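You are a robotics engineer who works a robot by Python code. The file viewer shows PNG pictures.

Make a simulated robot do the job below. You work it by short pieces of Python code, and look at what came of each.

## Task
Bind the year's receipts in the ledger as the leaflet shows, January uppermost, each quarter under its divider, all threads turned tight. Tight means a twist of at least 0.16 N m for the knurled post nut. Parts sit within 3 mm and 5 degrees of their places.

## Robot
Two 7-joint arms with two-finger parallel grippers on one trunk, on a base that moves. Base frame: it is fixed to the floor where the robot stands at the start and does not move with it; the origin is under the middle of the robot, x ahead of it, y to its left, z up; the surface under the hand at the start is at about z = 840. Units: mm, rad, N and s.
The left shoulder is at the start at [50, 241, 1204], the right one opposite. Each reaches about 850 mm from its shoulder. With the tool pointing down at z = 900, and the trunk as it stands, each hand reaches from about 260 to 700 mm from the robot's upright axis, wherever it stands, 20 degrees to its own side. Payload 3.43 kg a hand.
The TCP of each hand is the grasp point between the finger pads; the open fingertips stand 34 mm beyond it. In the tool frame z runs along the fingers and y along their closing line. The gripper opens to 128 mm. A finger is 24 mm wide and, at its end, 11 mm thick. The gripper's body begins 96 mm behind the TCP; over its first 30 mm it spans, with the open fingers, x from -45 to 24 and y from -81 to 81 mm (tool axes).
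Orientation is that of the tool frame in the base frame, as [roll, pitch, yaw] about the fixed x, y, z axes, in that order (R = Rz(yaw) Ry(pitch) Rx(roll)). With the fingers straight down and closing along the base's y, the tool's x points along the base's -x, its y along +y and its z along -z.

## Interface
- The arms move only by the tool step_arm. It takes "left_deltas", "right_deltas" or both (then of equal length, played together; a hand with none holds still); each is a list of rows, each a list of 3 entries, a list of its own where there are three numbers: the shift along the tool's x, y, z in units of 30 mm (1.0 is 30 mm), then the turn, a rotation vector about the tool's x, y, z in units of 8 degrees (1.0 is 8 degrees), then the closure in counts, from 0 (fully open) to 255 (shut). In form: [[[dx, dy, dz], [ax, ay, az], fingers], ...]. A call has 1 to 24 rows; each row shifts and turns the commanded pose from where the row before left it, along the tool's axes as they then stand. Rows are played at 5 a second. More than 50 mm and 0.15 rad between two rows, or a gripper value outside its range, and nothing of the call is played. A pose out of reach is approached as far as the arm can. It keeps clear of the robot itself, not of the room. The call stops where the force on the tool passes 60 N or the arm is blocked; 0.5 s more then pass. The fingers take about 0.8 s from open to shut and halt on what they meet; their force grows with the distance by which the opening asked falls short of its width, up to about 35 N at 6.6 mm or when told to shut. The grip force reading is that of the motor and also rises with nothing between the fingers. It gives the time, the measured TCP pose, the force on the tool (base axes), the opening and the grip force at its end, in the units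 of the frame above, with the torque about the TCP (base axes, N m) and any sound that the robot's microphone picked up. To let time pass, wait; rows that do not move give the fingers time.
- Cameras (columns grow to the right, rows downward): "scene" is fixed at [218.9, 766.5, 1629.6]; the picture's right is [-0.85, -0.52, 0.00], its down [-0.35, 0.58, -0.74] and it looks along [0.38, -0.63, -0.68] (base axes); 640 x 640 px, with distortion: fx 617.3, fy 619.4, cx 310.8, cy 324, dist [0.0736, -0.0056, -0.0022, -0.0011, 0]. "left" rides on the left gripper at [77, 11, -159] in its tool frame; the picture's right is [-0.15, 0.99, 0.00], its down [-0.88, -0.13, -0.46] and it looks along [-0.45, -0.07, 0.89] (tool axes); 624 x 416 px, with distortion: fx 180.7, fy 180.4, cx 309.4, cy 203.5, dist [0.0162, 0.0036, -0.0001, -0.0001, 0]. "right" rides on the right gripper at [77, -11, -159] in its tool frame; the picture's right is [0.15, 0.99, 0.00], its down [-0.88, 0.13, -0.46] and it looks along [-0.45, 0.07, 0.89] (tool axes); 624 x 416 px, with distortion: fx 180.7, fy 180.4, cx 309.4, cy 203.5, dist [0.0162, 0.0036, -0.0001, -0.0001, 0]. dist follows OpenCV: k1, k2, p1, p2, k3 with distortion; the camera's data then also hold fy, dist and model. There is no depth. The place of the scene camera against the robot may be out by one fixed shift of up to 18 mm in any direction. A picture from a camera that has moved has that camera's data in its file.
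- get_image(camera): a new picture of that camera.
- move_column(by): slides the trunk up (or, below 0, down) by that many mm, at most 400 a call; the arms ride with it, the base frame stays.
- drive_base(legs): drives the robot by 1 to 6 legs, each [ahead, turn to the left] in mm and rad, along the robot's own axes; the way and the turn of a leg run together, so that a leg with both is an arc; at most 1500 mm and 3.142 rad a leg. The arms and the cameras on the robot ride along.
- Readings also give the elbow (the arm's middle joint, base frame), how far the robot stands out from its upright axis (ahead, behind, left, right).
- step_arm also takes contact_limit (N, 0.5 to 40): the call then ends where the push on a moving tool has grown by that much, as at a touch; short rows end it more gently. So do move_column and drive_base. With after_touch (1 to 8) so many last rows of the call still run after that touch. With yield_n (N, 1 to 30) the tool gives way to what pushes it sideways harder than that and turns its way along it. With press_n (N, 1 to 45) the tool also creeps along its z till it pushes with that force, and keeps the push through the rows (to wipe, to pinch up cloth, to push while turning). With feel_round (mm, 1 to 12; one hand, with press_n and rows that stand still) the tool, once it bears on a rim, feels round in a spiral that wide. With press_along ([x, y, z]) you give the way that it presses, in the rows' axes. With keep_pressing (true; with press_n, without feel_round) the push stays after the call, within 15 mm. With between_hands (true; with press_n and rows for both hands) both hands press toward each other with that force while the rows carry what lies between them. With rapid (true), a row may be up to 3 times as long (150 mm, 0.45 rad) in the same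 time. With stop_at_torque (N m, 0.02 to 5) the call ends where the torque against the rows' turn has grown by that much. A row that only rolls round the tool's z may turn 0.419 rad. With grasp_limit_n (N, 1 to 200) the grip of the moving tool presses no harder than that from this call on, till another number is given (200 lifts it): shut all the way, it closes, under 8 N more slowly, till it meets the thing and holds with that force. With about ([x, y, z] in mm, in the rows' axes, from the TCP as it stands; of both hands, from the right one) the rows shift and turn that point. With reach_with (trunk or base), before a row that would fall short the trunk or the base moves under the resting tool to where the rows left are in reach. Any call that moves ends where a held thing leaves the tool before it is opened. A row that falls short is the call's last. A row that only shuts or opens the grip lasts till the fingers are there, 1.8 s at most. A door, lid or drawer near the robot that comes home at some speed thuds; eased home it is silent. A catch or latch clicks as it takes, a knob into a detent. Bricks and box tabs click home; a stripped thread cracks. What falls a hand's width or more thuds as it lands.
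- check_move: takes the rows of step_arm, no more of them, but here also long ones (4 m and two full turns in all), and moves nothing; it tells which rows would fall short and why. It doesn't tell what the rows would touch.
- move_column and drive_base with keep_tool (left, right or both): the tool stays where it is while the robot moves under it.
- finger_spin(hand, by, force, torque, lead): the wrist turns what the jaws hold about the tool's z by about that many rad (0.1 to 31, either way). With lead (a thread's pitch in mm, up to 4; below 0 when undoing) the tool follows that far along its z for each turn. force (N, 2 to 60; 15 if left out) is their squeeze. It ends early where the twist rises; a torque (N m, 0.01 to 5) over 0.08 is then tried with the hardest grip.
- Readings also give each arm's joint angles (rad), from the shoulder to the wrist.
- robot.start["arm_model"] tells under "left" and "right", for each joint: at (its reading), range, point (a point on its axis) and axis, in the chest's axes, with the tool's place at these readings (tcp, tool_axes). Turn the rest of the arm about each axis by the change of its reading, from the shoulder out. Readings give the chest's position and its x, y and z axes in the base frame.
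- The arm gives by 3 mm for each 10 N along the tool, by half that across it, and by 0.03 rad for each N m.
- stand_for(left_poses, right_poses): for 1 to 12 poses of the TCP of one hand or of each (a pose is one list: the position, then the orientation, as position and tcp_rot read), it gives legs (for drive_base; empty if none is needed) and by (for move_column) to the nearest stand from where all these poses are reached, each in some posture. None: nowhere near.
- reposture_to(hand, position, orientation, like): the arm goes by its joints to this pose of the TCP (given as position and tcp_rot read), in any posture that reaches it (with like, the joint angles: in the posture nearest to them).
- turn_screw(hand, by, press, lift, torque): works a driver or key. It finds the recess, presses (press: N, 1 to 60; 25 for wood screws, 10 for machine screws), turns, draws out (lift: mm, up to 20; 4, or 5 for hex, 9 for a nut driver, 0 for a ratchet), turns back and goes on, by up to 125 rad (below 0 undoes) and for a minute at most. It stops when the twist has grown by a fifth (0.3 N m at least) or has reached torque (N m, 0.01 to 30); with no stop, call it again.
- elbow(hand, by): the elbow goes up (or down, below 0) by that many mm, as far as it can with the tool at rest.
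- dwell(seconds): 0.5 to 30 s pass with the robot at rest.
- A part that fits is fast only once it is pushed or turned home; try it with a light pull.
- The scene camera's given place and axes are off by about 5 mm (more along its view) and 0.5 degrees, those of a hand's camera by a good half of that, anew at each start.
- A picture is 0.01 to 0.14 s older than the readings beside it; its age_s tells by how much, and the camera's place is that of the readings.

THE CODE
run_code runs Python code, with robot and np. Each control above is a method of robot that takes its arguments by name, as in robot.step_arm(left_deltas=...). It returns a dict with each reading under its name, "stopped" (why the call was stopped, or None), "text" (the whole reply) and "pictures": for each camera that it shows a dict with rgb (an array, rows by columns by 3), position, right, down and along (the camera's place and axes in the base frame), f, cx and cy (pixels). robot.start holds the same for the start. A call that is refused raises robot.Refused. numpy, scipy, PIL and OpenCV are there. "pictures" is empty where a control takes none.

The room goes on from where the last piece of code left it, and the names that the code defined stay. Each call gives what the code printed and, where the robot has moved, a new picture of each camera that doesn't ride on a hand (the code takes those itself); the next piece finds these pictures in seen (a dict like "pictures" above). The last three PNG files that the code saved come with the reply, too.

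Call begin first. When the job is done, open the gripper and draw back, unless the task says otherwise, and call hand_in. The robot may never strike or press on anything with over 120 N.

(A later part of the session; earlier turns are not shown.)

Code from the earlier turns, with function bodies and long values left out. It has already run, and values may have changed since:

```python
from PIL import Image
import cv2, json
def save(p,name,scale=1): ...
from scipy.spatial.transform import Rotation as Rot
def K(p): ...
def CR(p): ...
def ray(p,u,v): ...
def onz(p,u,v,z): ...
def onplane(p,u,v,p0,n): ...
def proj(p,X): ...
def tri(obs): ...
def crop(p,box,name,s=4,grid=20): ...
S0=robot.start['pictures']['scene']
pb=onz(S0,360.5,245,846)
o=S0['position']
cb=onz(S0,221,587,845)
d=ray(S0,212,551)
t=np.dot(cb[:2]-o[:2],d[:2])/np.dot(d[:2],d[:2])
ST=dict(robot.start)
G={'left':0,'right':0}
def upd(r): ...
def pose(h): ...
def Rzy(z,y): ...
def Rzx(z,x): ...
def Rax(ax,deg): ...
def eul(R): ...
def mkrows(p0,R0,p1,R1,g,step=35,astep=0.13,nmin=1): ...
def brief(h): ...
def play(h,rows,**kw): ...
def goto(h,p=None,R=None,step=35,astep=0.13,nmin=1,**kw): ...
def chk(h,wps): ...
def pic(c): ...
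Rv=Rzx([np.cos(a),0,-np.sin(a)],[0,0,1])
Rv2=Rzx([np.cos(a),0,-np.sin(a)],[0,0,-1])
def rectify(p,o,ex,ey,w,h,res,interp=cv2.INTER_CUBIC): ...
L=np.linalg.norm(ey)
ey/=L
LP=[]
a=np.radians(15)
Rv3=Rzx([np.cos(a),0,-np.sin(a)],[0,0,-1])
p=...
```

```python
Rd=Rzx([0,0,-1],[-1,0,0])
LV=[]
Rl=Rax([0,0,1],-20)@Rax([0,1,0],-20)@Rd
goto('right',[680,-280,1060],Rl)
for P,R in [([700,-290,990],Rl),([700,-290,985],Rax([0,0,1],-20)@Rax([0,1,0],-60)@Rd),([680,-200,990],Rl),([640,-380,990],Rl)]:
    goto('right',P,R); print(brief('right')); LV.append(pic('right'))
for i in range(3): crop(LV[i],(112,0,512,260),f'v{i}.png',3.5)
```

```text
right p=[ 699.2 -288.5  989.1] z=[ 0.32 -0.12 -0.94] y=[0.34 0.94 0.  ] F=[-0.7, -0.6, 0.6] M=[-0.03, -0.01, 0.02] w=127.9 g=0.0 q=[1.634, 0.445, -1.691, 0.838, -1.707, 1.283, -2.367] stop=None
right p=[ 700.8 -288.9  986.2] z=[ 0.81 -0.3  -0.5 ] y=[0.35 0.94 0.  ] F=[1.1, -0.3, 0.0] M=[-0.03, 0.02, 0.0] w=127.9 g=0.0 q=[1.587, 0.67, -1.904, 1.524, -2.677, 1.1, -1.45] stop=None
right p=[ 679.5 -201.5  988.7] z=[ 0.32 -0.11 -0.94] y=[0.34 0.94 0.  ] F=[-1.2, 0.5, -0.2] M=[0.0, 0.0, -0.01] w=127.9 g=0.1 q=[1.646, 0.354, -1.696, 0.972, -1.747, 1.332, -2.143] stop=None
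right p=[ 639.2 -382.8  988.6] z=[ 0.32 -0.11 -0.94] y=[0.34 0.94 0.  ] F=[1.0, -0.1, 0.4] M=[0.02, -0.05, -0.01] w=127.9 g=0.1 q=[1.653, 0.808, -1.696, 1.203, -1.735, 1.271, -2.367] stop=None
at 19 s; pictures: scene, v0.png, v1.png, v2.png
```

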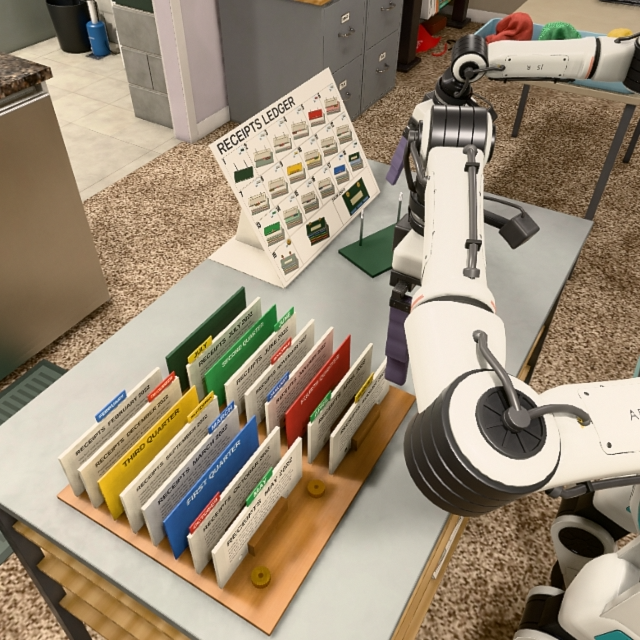

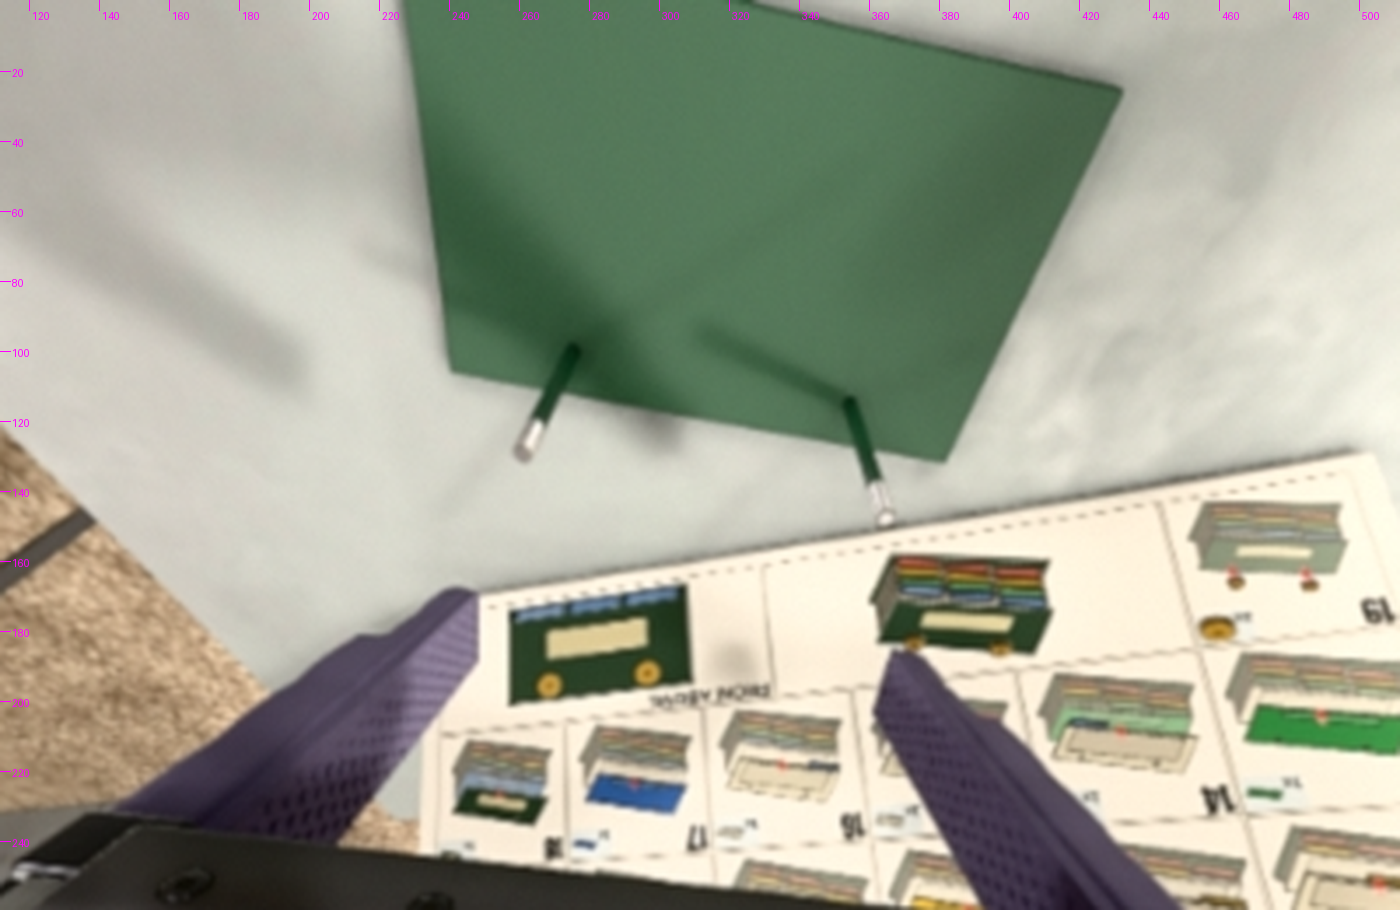

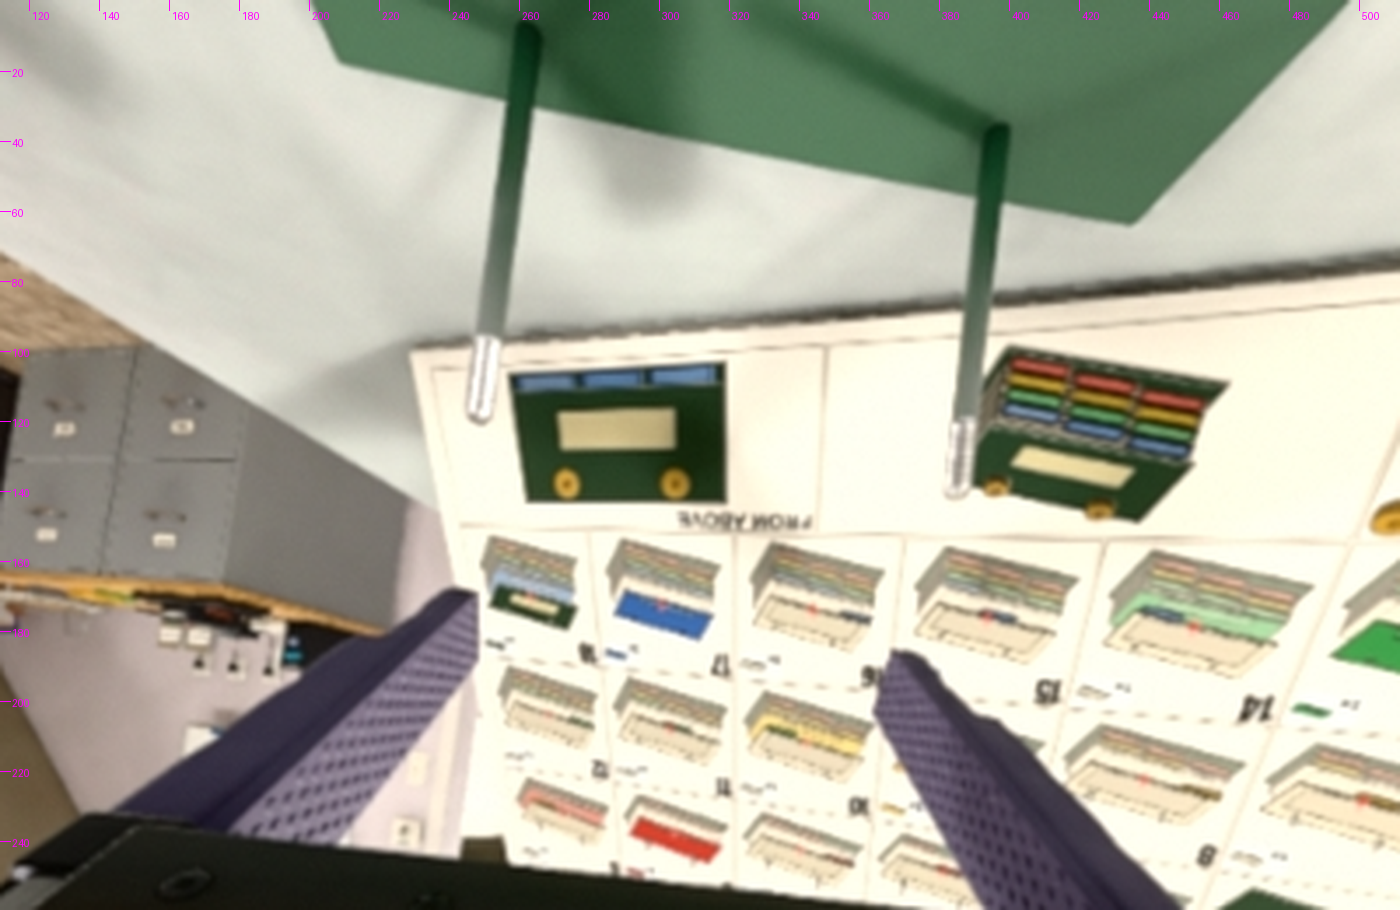

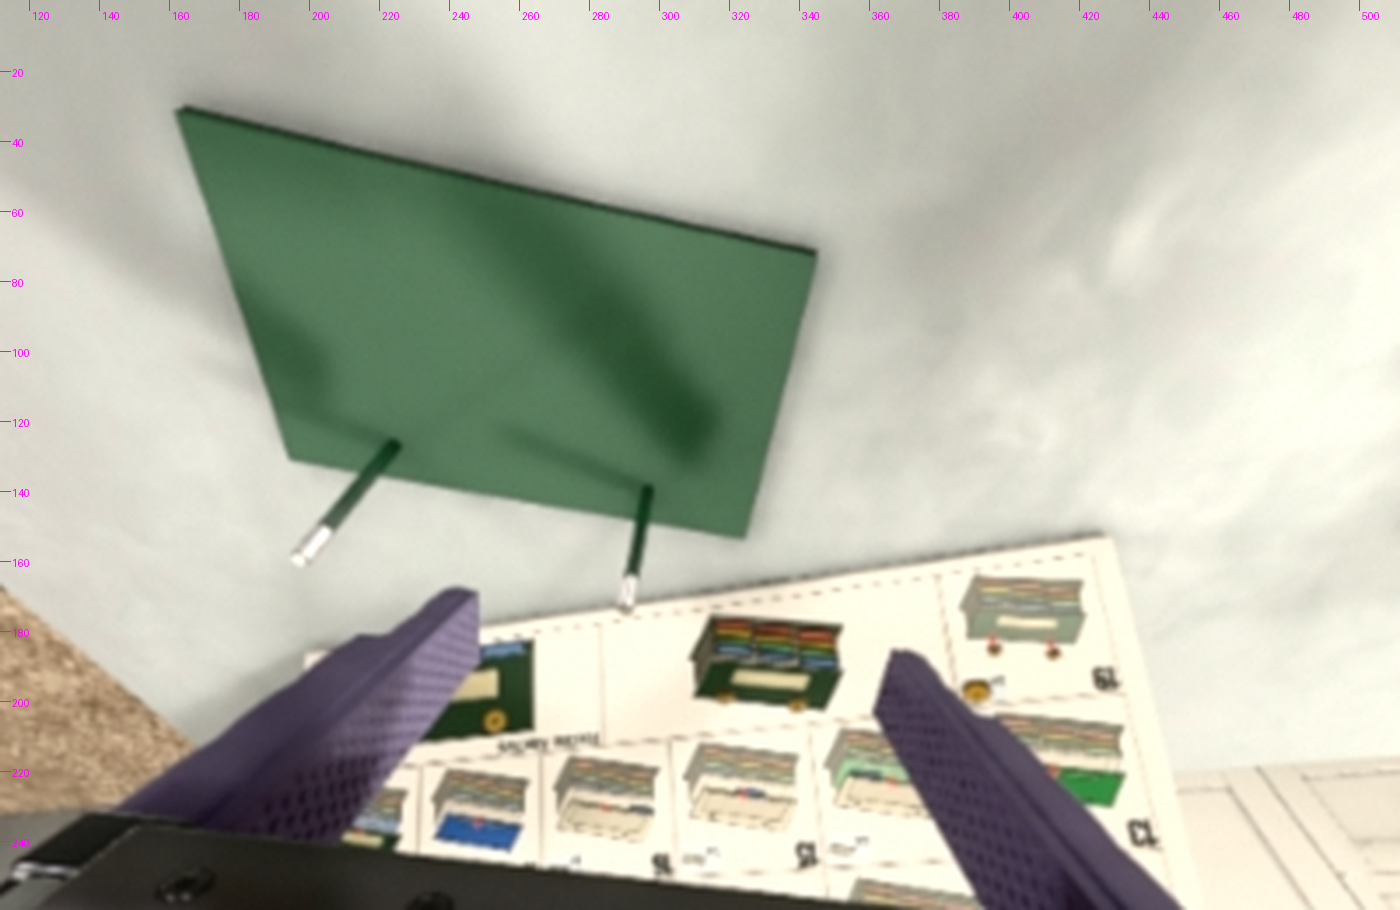

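```python
def c2p(X,Y,x0=112,y0=0,s=3.5): return (x0+X/s-.5,y0+Y/s-.5)
obs={'Rtip':[(0,523,453),(1,479,419),(2,299,560)],'Rbase':[(0,574,349),(1,529,28),(2,395,444)],
'Ltip':[(0,886,518),(1,956,495),(2,626,607)],'Lbase':[(0,849,401),(1,997,128),(2,648,489)],
'FR':[(0,451,372),(1,340,63),(2,290,459)],'FL':[(0,945,462),(1,1133,224),(2,745,538)],'NL':[(0,1123,91),(2,817,254)]}
T={}
for k,o in obs.items():
    X,res=tri([(LV[i],*c2p(a,b)) for i,a,b in o]);T[k]=X;print(k,X,res)
print(onz(LV[2],*c2p(176,112),T['FR'][2]))
print(np.linalg.norm(T['Rtip']-T['Ltip']),np.linalg.norm(T['FR']-T['FL']),np.linalg.norm(T['NL']-T['FL']))
crop(LV[3],(212,0,612,260),'v3.png',3.5)
print(chk('left',[([640,400,1110],Rd)])['text'])
```

```text
Rtip [ 644.24 -329.87  934.02] [[-0.6, 0.4], [-1.0, 1.3], [1.5, -0.9]]
Rbase [ 643.51 -329.91  846.88] [[-0.4, 0.0], [-0.8, 1.9], [0.9, -0.6]]
Ltip [ 683.4  -228.16  933.12] [[-0.7, -0.7], [-0.4, 0.7], [0.8, 0.2]]
Lbase [ 682.71 -228.78  846.31] [[-0.4, -0.0], [-0.8, 1.5], [0.6, -0.6]]
FR [ 641.98 -380.41  846.65] [[-0.2, -0.1], [-0.9, 0.8], [0.9, -0.2]]
FL [ 715.21 -190.26  846.18] [[-0.3, -0.2], [-0.6, 0.8], [0.4, -0.2]]
NL [ 611.72 -151.31  850.61] [[-0.0, -0.7], [0.1, 0.5]]
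[ 539.46 -342.25  846.65]
108.99947265814944 203.76394173147028 110.67572693929344
left hand would fall short: row 3 (row 3: the arm is stretched; short by 16.0 mm and 0.0 rad; no clear posture reaches the last pose from here; it does with the base 100.0 mm ahead and 0.0 to the left; it does with the tool turned by [0.0, -0.262, 0.0] rad about the base axes; with reach_with the robot looks for a place from which the rows are in reach)
at 19 s; pictures: scene, v3.png
```

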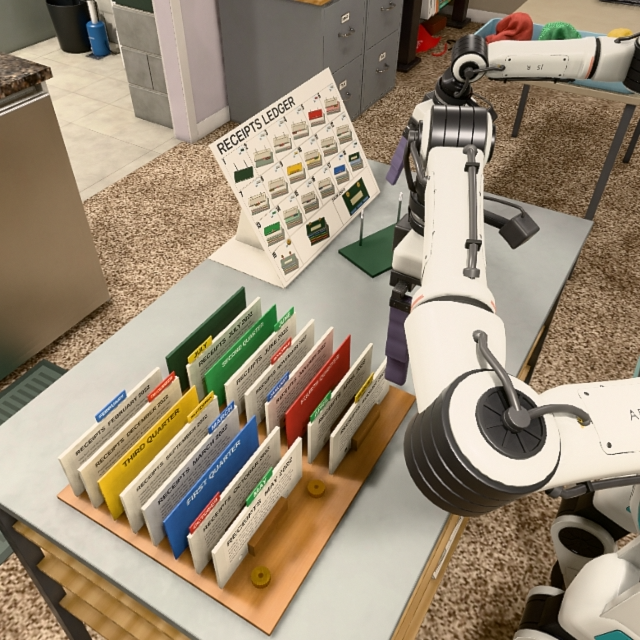

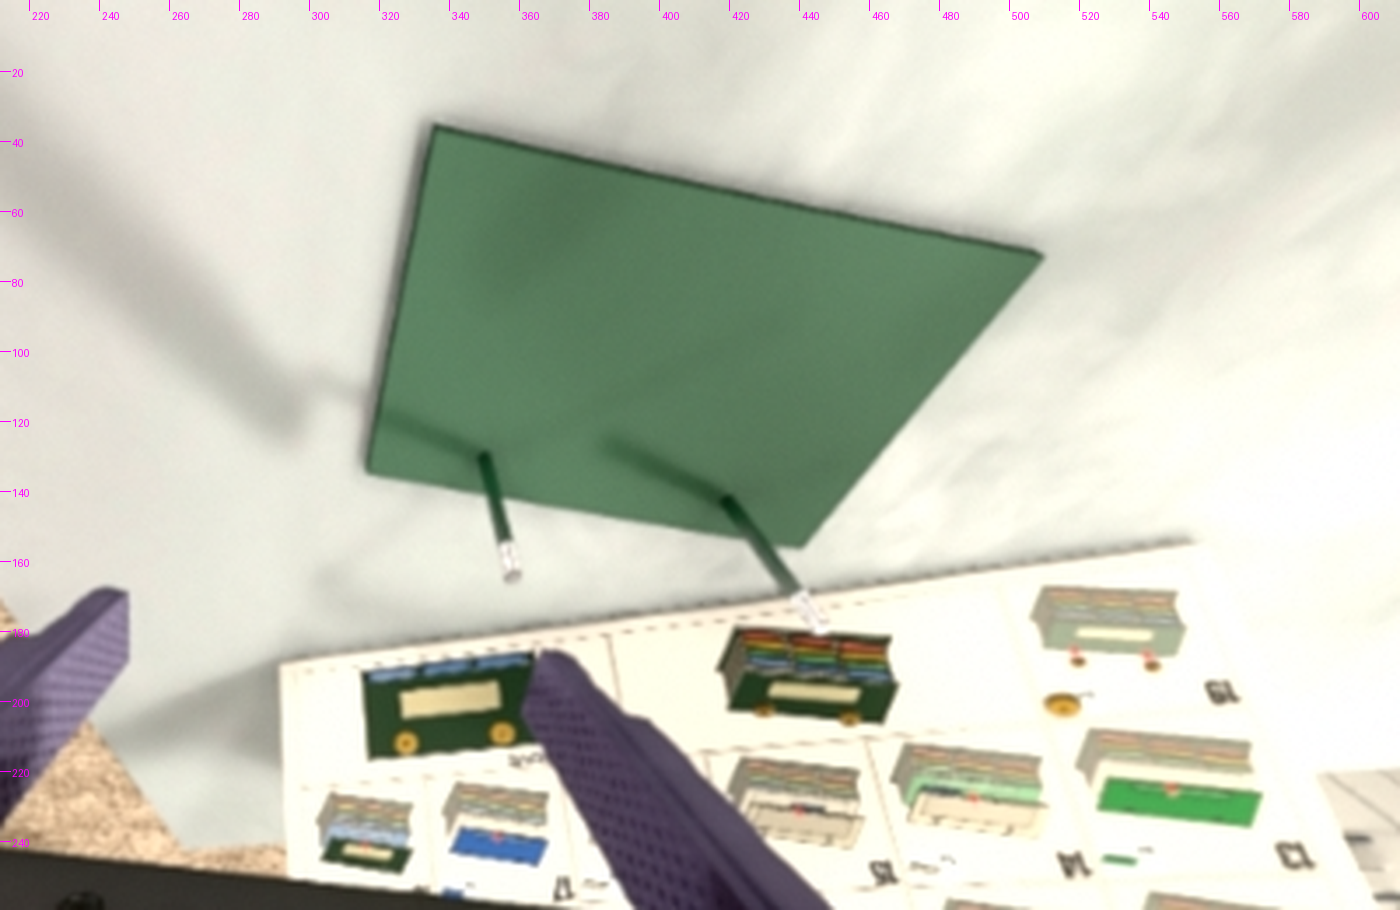

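```python
goto('right',[560,-380,1080],Rd)
Rback=Rax([0,1,0],35)@Rd
goto('right',[330,-380,1000],Rax([0,0,1],-30)@Rback); print(brief('right'))
pr=pic('right'); save(pr,'a.png',2)
Rg1=Rzy([0,0,-1],[1,0,0]);Rg2=Rzy([0,0,-1],[-1,0,0])
for R in (Rg1,Rg2):
    print(robot.stand_for(left_poses=[[750,425,945]+eul(R),[750,425,1060]+eul(R),[484,425,945]+eul(R),[780,200,945]+eul(R),[780,200,1060]+eul(R)])['text'])
pl=robot.get_image(camera='left')['pictures']['left']
print([onz(pl,u/2,v/2,840) for u,v in [(975,130),(10,290)]])
print([onz(pl,u/2,v/2,30) for u,v in [(410,150),(560,125)]])
```

```text
right p=[ 328.9 -376.2 1001.6] z=[-0.51  0.28 -0.82] y=[ 0.5   0.87 -0.01] F=[-0.2, 0.4, 0.4] M=[-0.03, 0.0, 0.02] w=127.9 g=0.0 q=[1.644, 1.274, -1.691, 1.637, -1.065, 1.904, -2.185] stop=None
legs: [[0.0, -1.571], [-225.0, 0.0], [0.0, 0.524]]
by: 0.0
legs: [[0.0, -1.571], [-225.0, 0.0], [0.0, 0.524]]
by: 0.0
[array([283.03, 568.33, 840.  ]), array([ 287.31, -438.31,  840.  ])]
[array([  48.64, -325.75,   30.  ]), array([ 51.5 , 101.21,  30.  ])]
at 22 s; pictures: scene, a.png
```

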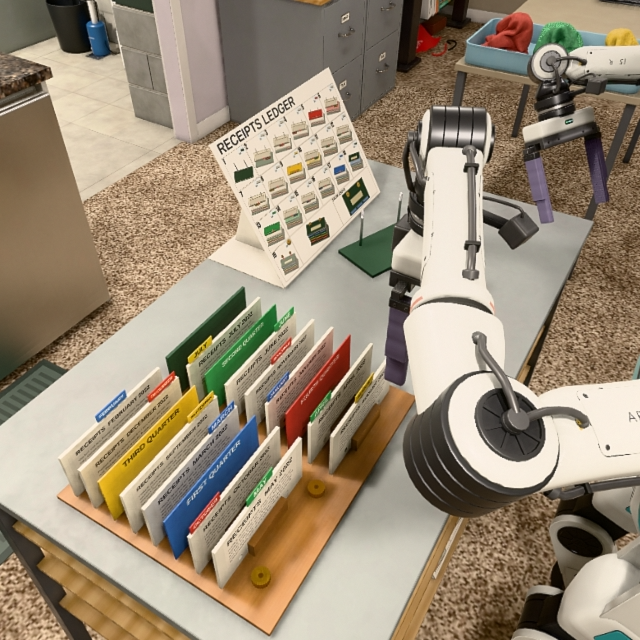

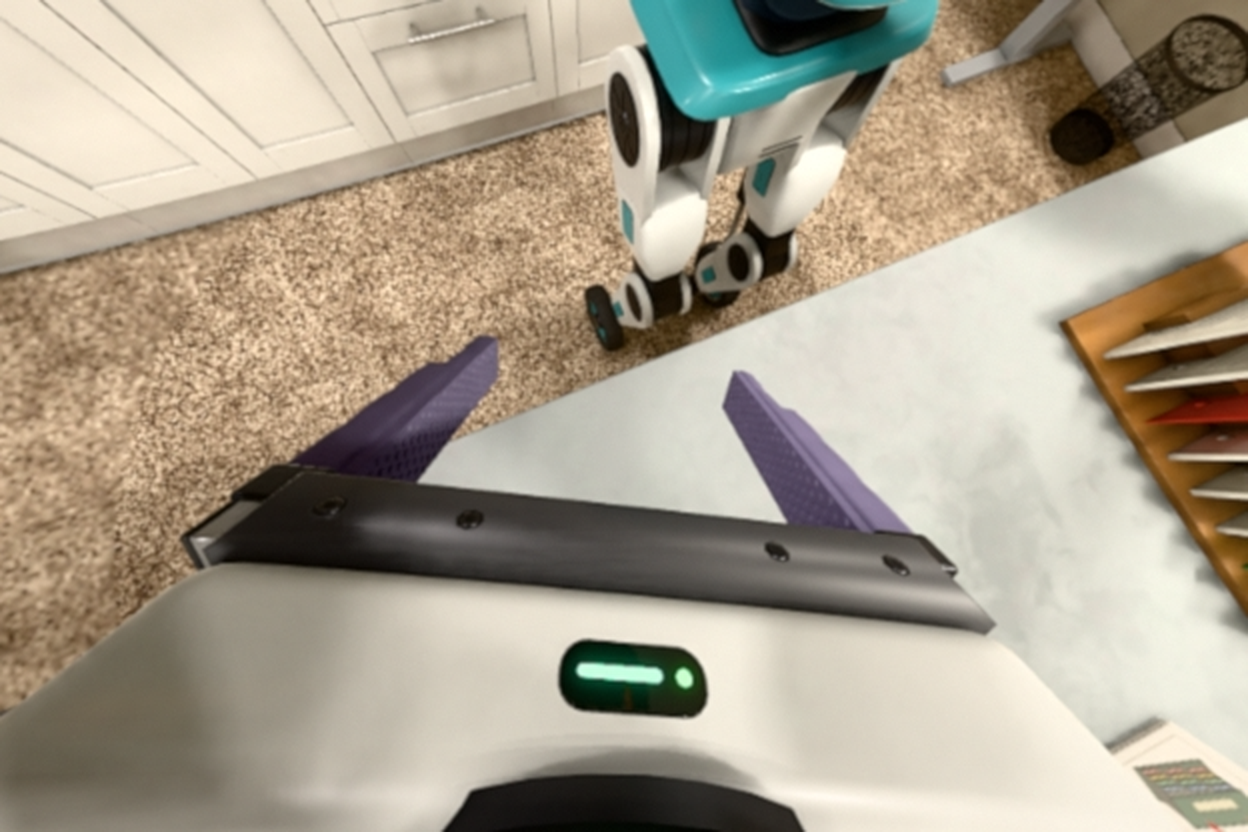

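```python
f=np.array([np.cos(np.radians(-21)),np.sin(np.radians(-21)),0]);u=np.array([-f[1],f[0],0]);Z=np.array([0,0,1.])
Rp=Rzy(f,Z)
Rpush=Rzx(f*0.6-Z*0.8,-Z)
print(robot.stand_for(left_poses=[[750,425,945]+eul(Rg1),[780,200,1050]+eul(Rg1),[560,-240,950]+eul(Rp)],right_poses=[[660,-280,900]+eul(Rpush)])['text'])
print(robot.stand_for(left_poses=[[750,241,945]+eul(Rg1)],right_poses=[[750,-241,945]+eul(Rg1)])['text'])
print(robot.stand_for(left_poses=[[700,241,945]+eul(Rg1)],right_poses=[[700,-241,945]+eul(Rg1)])['text'])
Rs=Rzx([0.1,0.5,-0.85],[0,-1,0])
print(chk('right',[([130,-450,1000],Rs),([130,-450,720],Rs)])['text'])
Rs2=Rzx([0.1,0.8,-0.6],[0,1,0])
print(chk('right',[([130,-450,1000],Rs2),([130,-450,720],Rs2)])['text'])
```

```text
legs: None
by: None
legs: None
by: None
legs: None
by: None
right hand would fall short: row 3, 4, 5, 6, 7 (row 3: joint 7 at its end (1 is at the shoulder); short by 43.0 mm and 0.471 rad; another posture of the arm reaches the last pose; with reach_with the robot looks for a place from which the rows are in reach)
every row is in reach
at 22 s; pictures: scene
```

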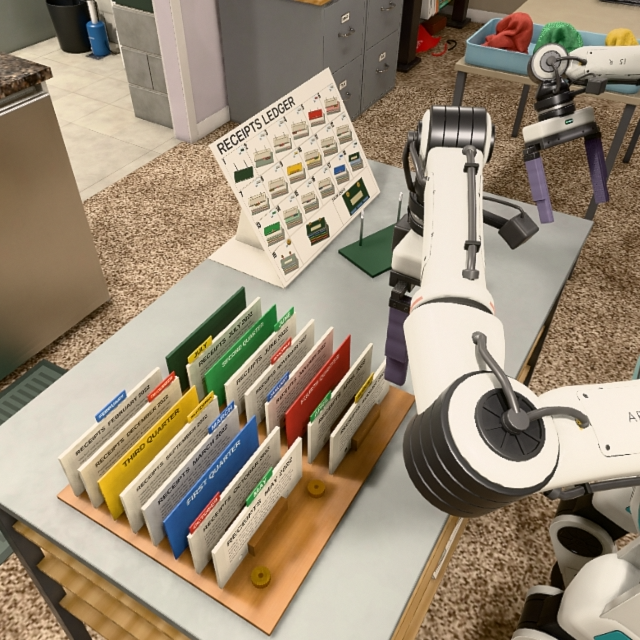

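```python
goto('right',[120,-470,1000],Rs2); print(brief('right'),ST['right_elbow'])
goto('right',[110,-470,780],Rs2); print(brief('right'),ST['right_elbow'])
pr=pic('right'); save(pr,'a.png',2)
print(pr['position'])
```

```text
right p=[ 120.6 -471.5  998.1] z=[ 0.11  0.8  -0.59] y=[ 0.98 -0.01  0.18] F=[-0.5, 0.2, 0.7] M=[0.0, 0.0, 0.02] w=127.9 g=0.0 q=[1.52, 2.299, -1.775, 1.733, -0.737, 1.751, -2.25] stop=None [-142.4, -485.5, 1210.8]
right p=[ 107.5 -471.6  782. ] z=[ 0.09  0.8  -0.6 ] y=[ 0.99 -0.    0.15] F=[-0.1, 0.0, 0.0] M=[0.01, 0.01, -0.01] w=127.9 g=0.1 q=[2.124, 2.241, -2.56, 1.333, -1.063, 1.593, -2.539] stop=None [-97.1, -490.2, 1093.7]
[  71.3 -550.3  935.6]
at 27 s; pictures: scene, a.png
```

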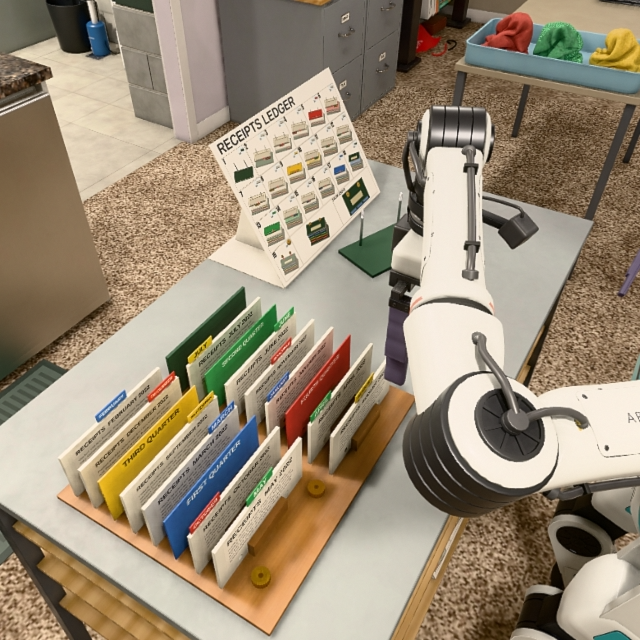

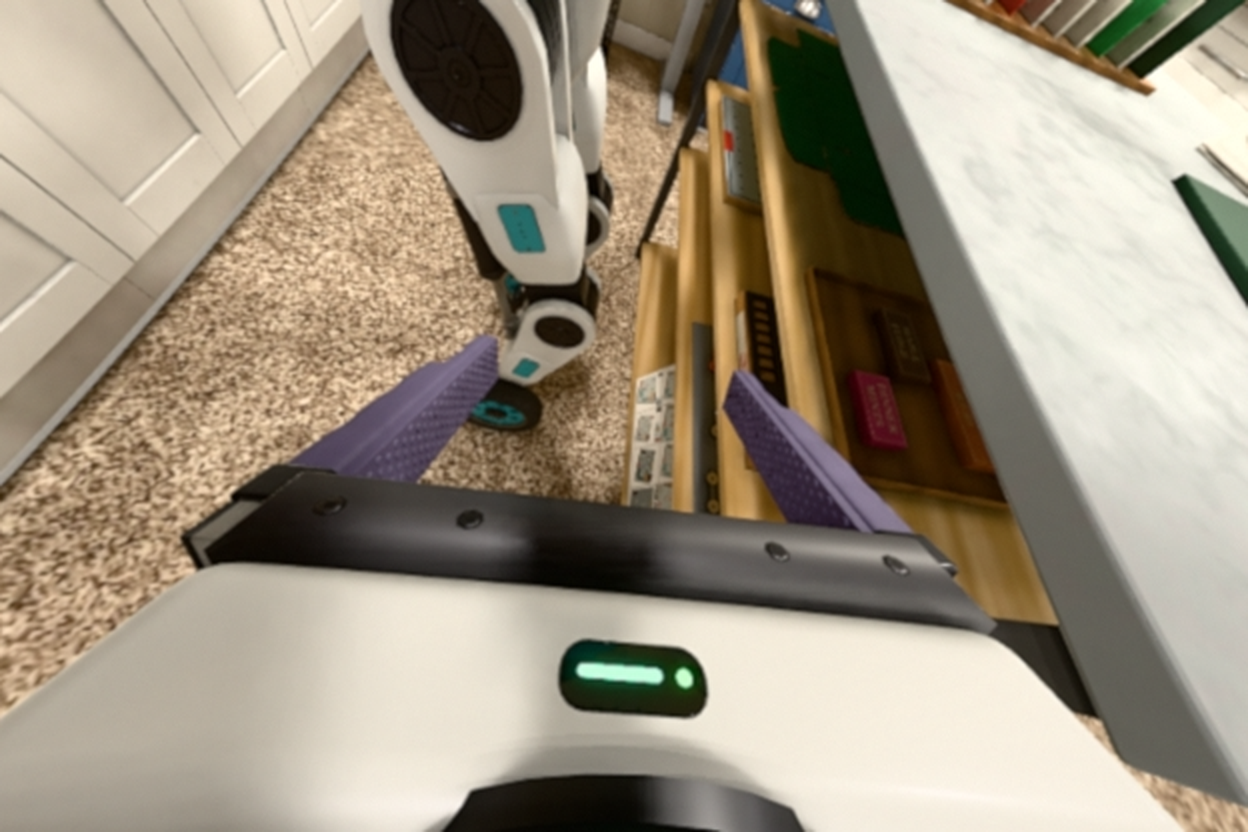

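```python
print([onz(pr,a/2,b/2,0) for a,b in [(5,485),(365,40),(150,310)]])
print([onz(pr,a/2,b/2,100) for a,b in [(5,380),(135,262)]])
goto('right',[120,-470,1020],Rs2); print(brief('right'),ST['right_elbow'])
goto('right',[330,-300,1080],Rd); print(brief('right'),ST['right_elbow'],ST['stands out'])
r=upd(robot.elbow(hand='right',by=-120)); print(r['text'])
```

```text
[array([-798.26, -474.33,    0.  ]), array([-833.61, 1224.3 ,    0.  ]), array([-814.29,  -79.78,    0.  ])]
[array([-807.48, -316.4 ,  100.  ]), array([-795.41,  -27.18,  100.  ])]
right p=[ 117.4 -467.5 1018.6] z=[ 0.1   0.79 -0.6 ] y=[0.99 0.   0.17] F=[0.5, -0.9, -0.3] M=[0.0, 0.02, 0.03] w=127.9 g=0.0 q=[1.456, 2.314, -1.689, 1.766, -0.698, 1.77, -2.218] stop=None [-144.9, -483.8, 1221.2]
right p=[ 330.  -300.9 1078.5] z=[-0.  0. -1.] y=[-0.  1.  0.] F=[-1.0, -0.3, -0.1] M=[-0.01, -0.05, -0.01] w=127.9 g=0.1 q=[1.567, 1.251, -1.147, 2.215, -1.304, 1.901, -2.135] stop=None [165.8, -530.5, 1210.4] [429.0, 280.0, 534.0, 596.0]
t: 33.0
left_position: [384.6, 215.8, 1111.9]
left_tcp_rot: [-3.141, -0.001, -3.139]
left_wrist_force: [0.4, 0.1, -0.4]
left_moment: [0.04, 0.01, 0.03]
left_width: 127.9
left_gripper_force: 0.1
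left_joint angles: [1.847, 0.895, -1.408, 1.99, 1.892, -1.838, 1.155]
left_elbow: [249.2, 468.5, 1262.6]
right_position: [330.4, -301.4, 1077.5]
right_tcp_rot: [3.134, -0.003, -3.141]
right_wrist_force: [0.3, -0.5, -0.6]
right_moment: [0.02, 0.02, 0.01]
right_width: 127.9
right_gripper_force: 0.0
right_joint angles: [1.365, 1.21, -0.908, 2.211, -1.328, 1.983, -2.114]
right_elbow: [172.9, -525.4, 1185.6]
right hand out of reach, approached as far as the arm can: row 1
trunk travel left (down, up): [-375.0, 26.0]
robot x, y, heading: [4.0, 0.6, 0.002]
stands out: [430.0, 280.0, 534.0, 595.0]
chest position: [-0.2, 0.4, 1201.0]
chest axes: [[1.0, 0.0, -0.0002], [0.0, 1.0, -0.0001], [0.0002, 0.0001, 1.0]]
at 33 s; pictures: scene
```

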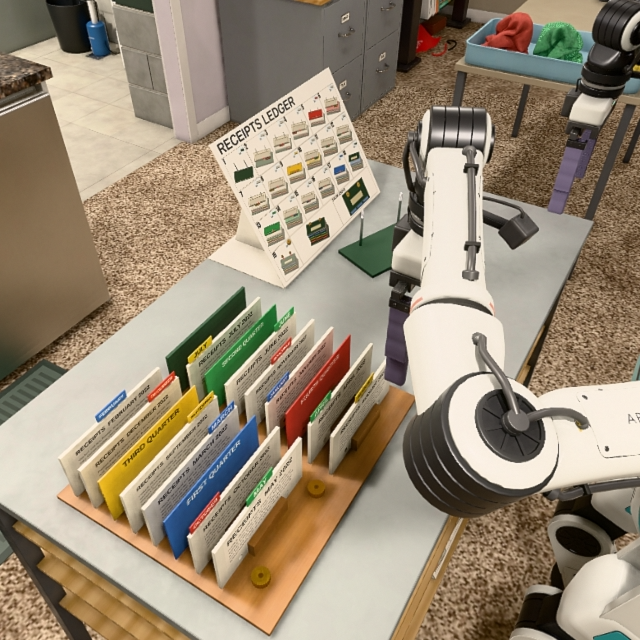

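```python
r=upd(robot.drive_base(legs=[[0,-1.571]])); print(r['robot x, y, heading'],r['chest position'],r['stopped'])
r=upd(robot.drive_base(legs=[[-110,0]])); print(r['robot x, y, heading'],r['chest position'],r['stopped'])
r=upd(robot.drive_base(legs=[[0,0.55]])); print(r['text'])
```

```text
[-1.2, 1.9, -1.535] [-0.3, 0.3, 1201.0] None
[-4.6, 105.0, -1.536] [-4.3, 108.4, 1201.8] None
t: 40.9
left_position: [390.7, -87.3, 1111.5]
left_tcp_rot: [-3.141, 0.0, 2.173]
left_wrist_force: [-0.2, 0.8, -0.1]
left_moment: [0.01, 0.04, 0.01]
left_width: 127.9
left_gripper_force: 0.0
left_joint angles: [1.847, 0.895, -1.407, 1.99, 1.892, -1.84, 1.154]
left_elbow: [526.9, 168.5, 1261.2]
right_position: [-64.4, -335.3, 1077.8]
right_tcp_rot: [3.137, -0.003, 2.165]
right_wrist_force: [-0.1, 0.7, 0.9]
right_moment: [0.01, 0.0, -0.01]
right_width: 127.9
right_gripper_force: 0.1
right_joint angles: [1.365, 1.208, -0.908, 2.21, -1.333, 1.986, -2.108]
right_elbow: [-338.0, -330.5, 1189.0]
trunk travel left (down, up): [-373.0, 28.0]
robot x, y, heading: [-6.4, 111.6, -0.976]
stands out: [430.0, 280.0, 535.0, 594.0]
chest position: [-4.1, 108.2, 1201.8]
chest axes: [[0.5638, -0.8259, 0.0], [0.8259, 0.5638, -0.0002], [0.0002, 0.0001, 1.0]]
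at 41 s; pictures: scene
```

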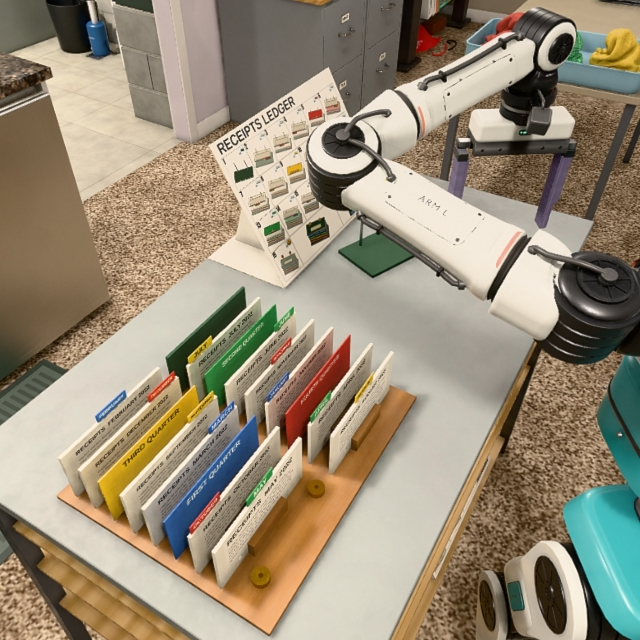

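```python
for wps in [[([700,425,1060],Rg1),([750,425,1060],Rg1),([750,425,945],Rg1)],[([785,210,1060],Rg1),([785,210,945],Rg1)],[([484,425,1060],Rg1),([484,425,945],Rg1)],[([484,210,1060],Rg1),([484,210,945],Rg1)],
  [([520,100,1100],Rg1),([520,-150,1050],Rp),([580,-250,950],Rp)]]:
    print(chk('left',wps)['text'])
RV=[]
goto('left',[560,100,1080],Rg1); 
for P in [[560,100,1030],[700,100,1030],[700,330,1030]]:
    goto('left',P,Rg1); print(brief('left')); RV.append(pic('left'))
for i in range(3): crop(RV[i],(112,0,512,260),f'v{i}.png',3.5)
```

```text
every row is in reach
every row is in reach
left hand would fall short: row 4, 5 (row 4: joint 2, 6 at its end (1 is at the shoulder); short by 33.0 mm and 0.035 rad; another posture of the arm reaches the last pose; with reach_with the robot looks for a place from which the rows are in reach)
every row is in reach
left hand would fall short: row 6 (row 6: joint 3, 6 at its end (1 is at the shoulder); short by 5.0 mm and 0.035 rad; another posture of the arm reaches the last pose; with reach_with the robot looks for a place from which the rows are in reach)
left p=[ 559.1   98.5 1030.8] z=[ 0.01  0.   -1.  ] y=[1.   0.   0.01] F=[-0.2, -0.4, -0.2] M=[-0.03, 0.06, -0.02] w=127.9 g=0.0 q=[1.599, 1.649, -1.379, 2.028, 1.663, -1.766, -0.209] stop=None
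left p=[ 698.7  100.5 1026.3] z=[-0. -0. -1.] y=[ 1.   -0.01 -0.  ] F=[-1.0, 0.1, -0.1] M=[0.01, -0.06, 0.02] w=127.9 g=0.0 q=[1.552, 1.443, -1.367, 1.412, 1.543, -1.752, -0.639] stop=None
left p=[ 699.9  329.6 1034.2] z=[-0.  0. -1.] y=[ 1.  0. -0.] F=[-0.6, 0.5, 0.3] M=[0.03, 0.03, -0.03] w=127.9 g=0.1 q=[1.529, 1.897, -1.333, 1.375, 1.546, -1.77, -1.121] stop=None
at 47 s; pictures: scene, v0.png, v1.png, v2.png
```

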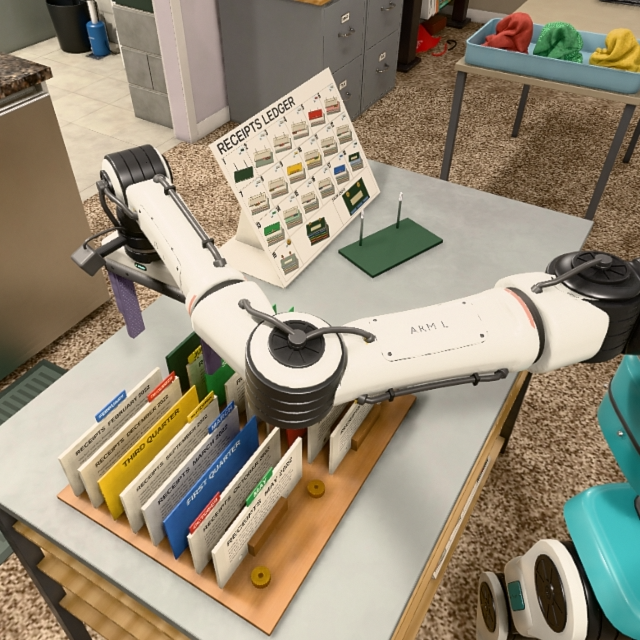

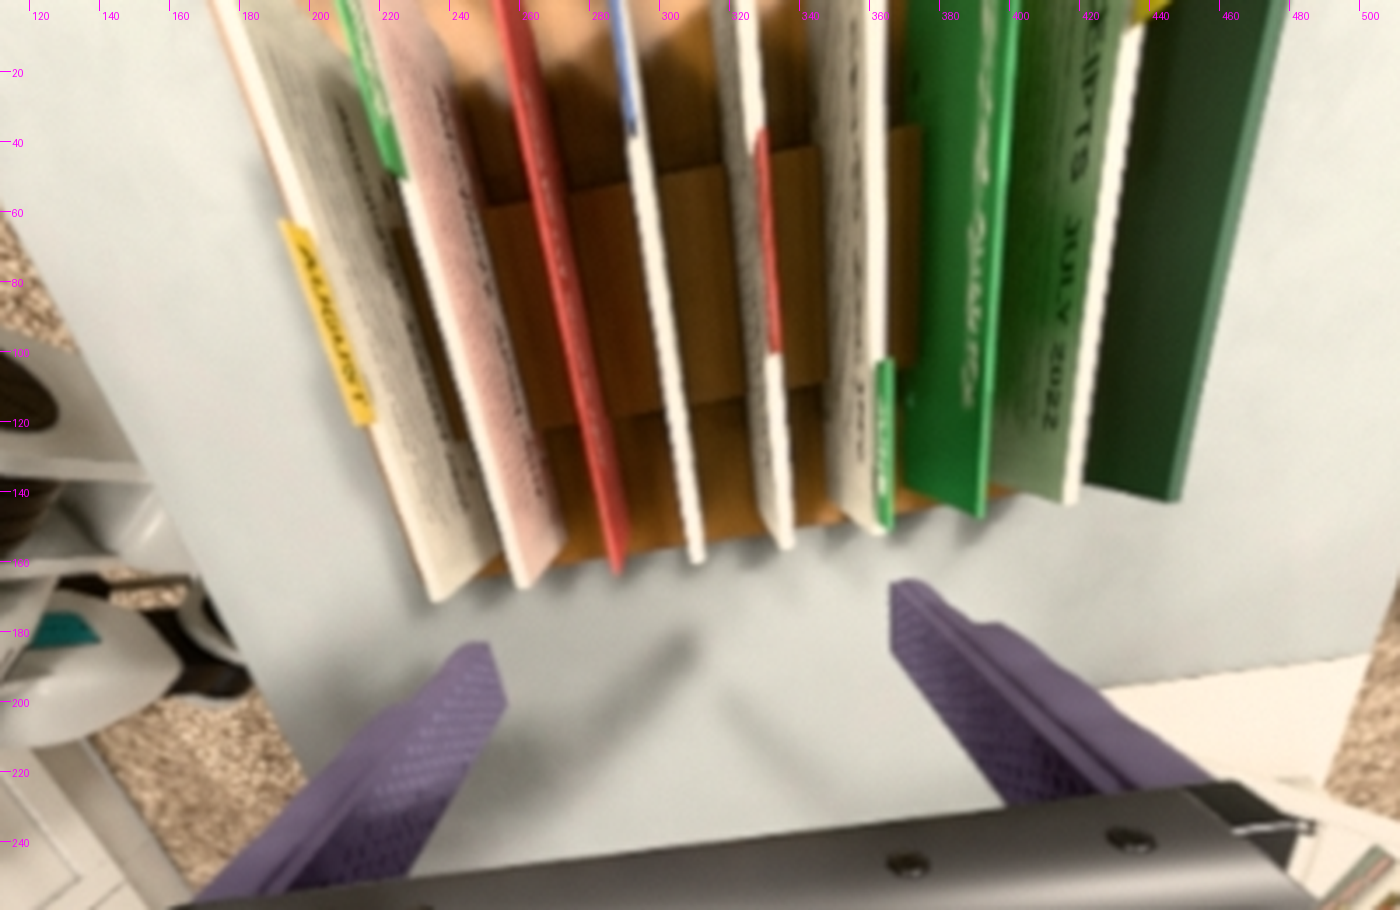

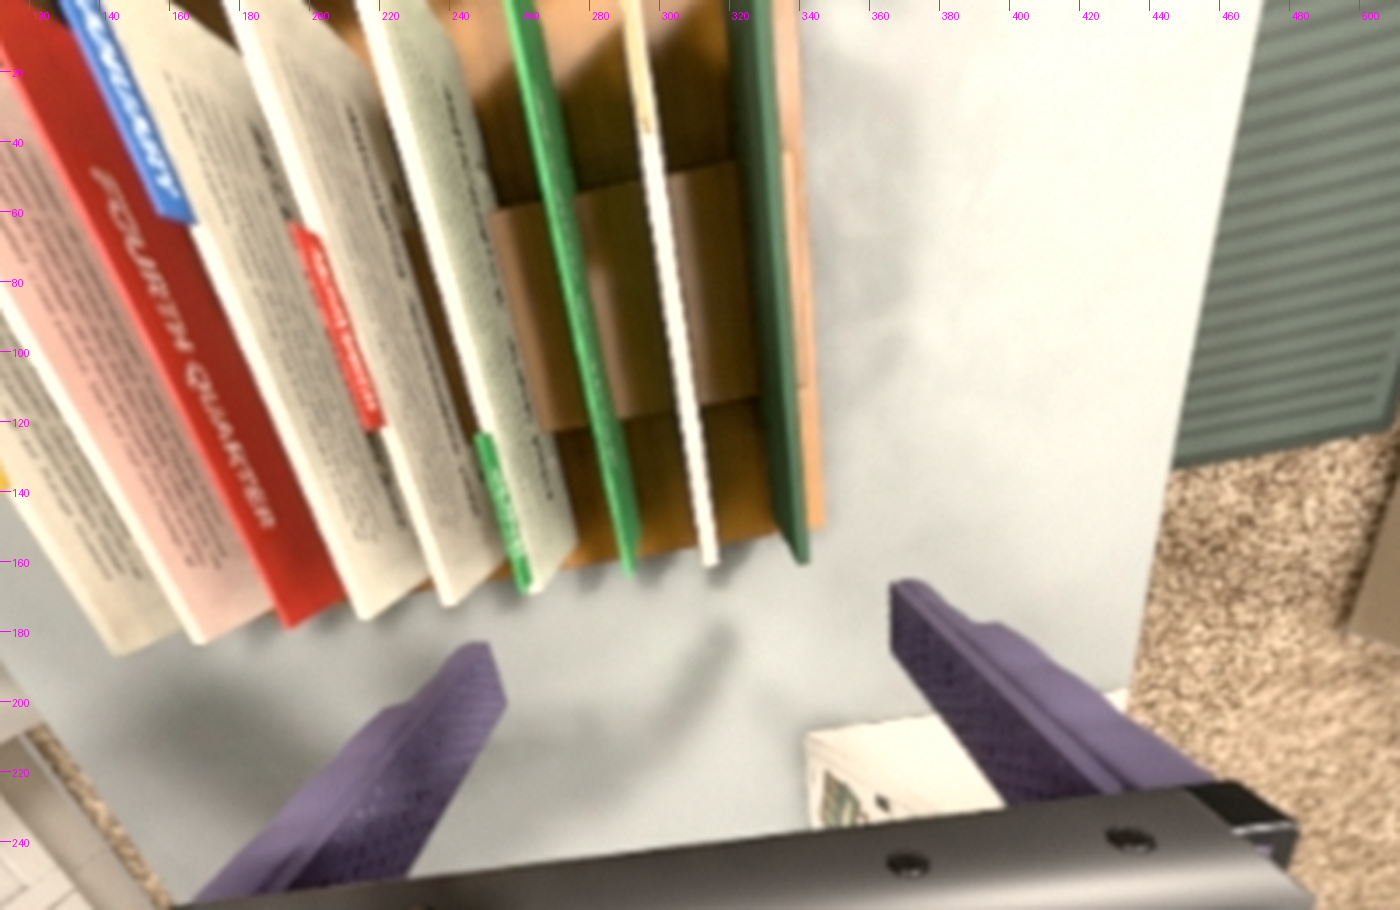

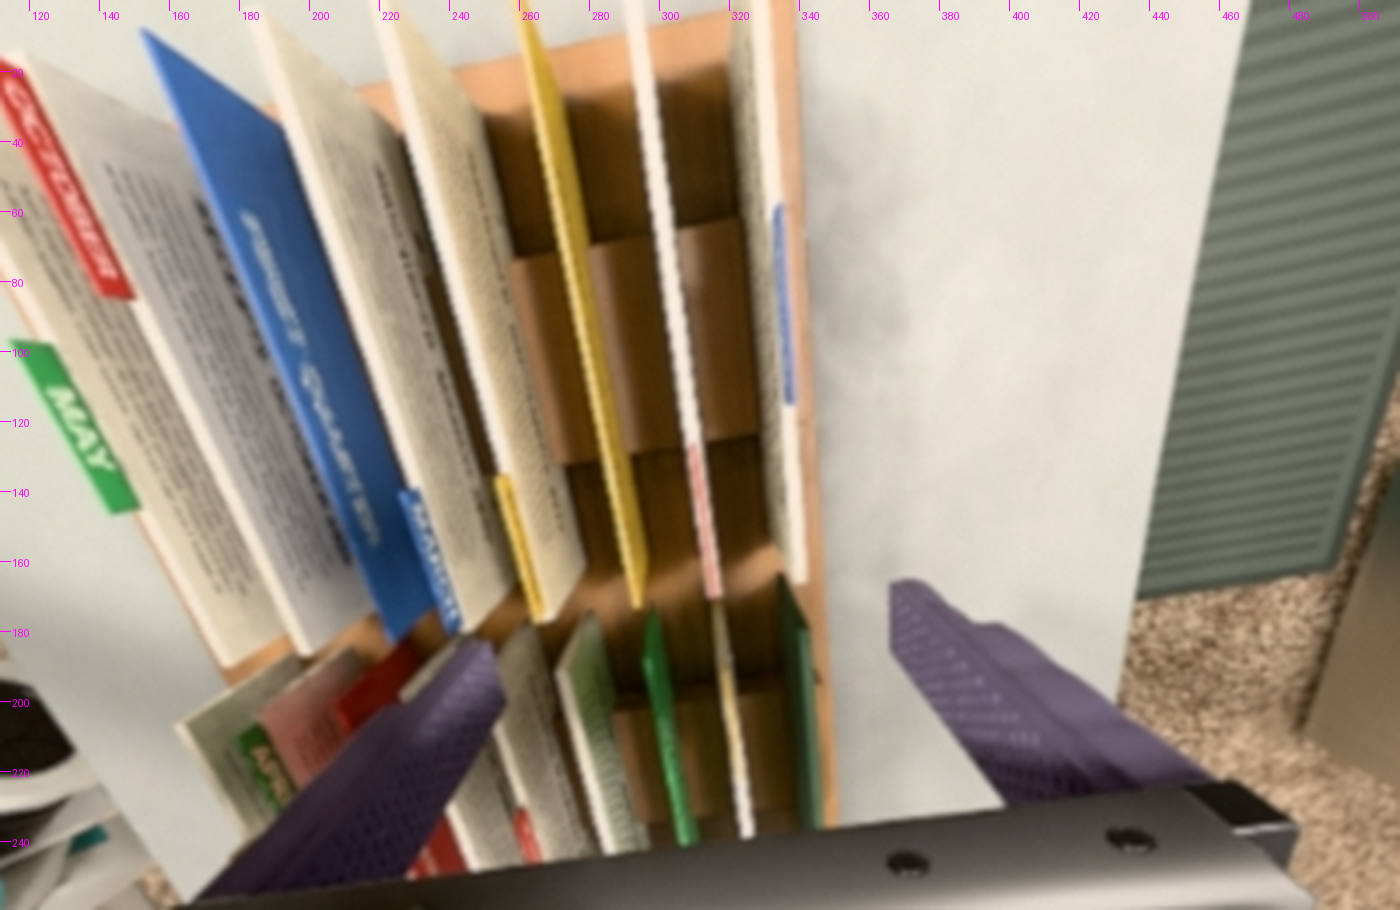

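```python
names=['Aug','Apr','Q4','Jan','Nov','Jun','Q2','Jul','Cov']
a0=[(438,600),(524,587),(619,573),(697,561),(787,548),(878,534),(981,517),(1071,503),(1175,500)]
a1=[(120,654),(200,643),(289,628),(366,619),(449,604),(531,593),(629,574),(710,565),(803,563)]
for n,a,b in zip(names,a0,a1): print(n,*tri([(RV[0],*c2p(*a)),(RV[1],*c2p(*b))]))
goto('left',[700,420,1040],Rg1); RV.append(pic('left')); print(brief('left'))
goto('left',[600,400,1040],Rg1); RV.append(pic('left')); print(brief('left'))
for i in (3,4): crop(RV[i],(112,0,512,260),f'v{i}.png',3.5)
```

```text
Aug [455.76 115.03 933.32] [[0.1, 0.6], [-0.2, -0.5]]
Apr [492.75 115.59 935.53] [[0.2, 0.7], [-0.3, -0.7]]
Q4 [531.96 116.18 936.03] [[0.1, 0.5], [-0.2, -0.5]]
Jan [563.52 115.39 934.3 ] [[0.2, 0.9], [-0.3, -0.9]]
Nov [599.45 116.02 934.86] [[0.1, 0.5], [-0.1, -0.5]]
Jun [634.42 116.49 937.49] [[0.1, 0.8], [-0.2, -0.8]]
Q2 [674.3  117.02 935.05] [[0.0, 0.4], [-0.1, -0.4]]
Jul [706.7  116.93 937.12] [[0.0, 1.0], [-0.2, -0.9]]
Cov [742.27 113.1  940.83] [[0.0, 0.9], [-0.1, -0.9]]
left p=[ 698.6  418.3 1038.5] z=[ 0.  0. -1.] y=[1. 0. 0.] F=[0.1, 0.0, -0.4] M=[-0.01, 0.01, -0.01] w=127.9 g=0.0 q=[1.501, 1.983, -1.307, 1.204, 1.522, -1.765, -1.379] stop=None
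left p=[ 598.5  398.7 1039.9] z=[ 0.01  0.   -1.  ] y=[1.   0.   0.01] F=[-0.9, -0.8, 1.0] M=[-0.02, 0.0, 0.0] w=127.9 g=0.1 q=[1.491, 2.3, -1.347, 1.726, 1.642, -1.716, -1.161] stop=None
at 49 s; pictures: scene, v3.png, v4.png
```

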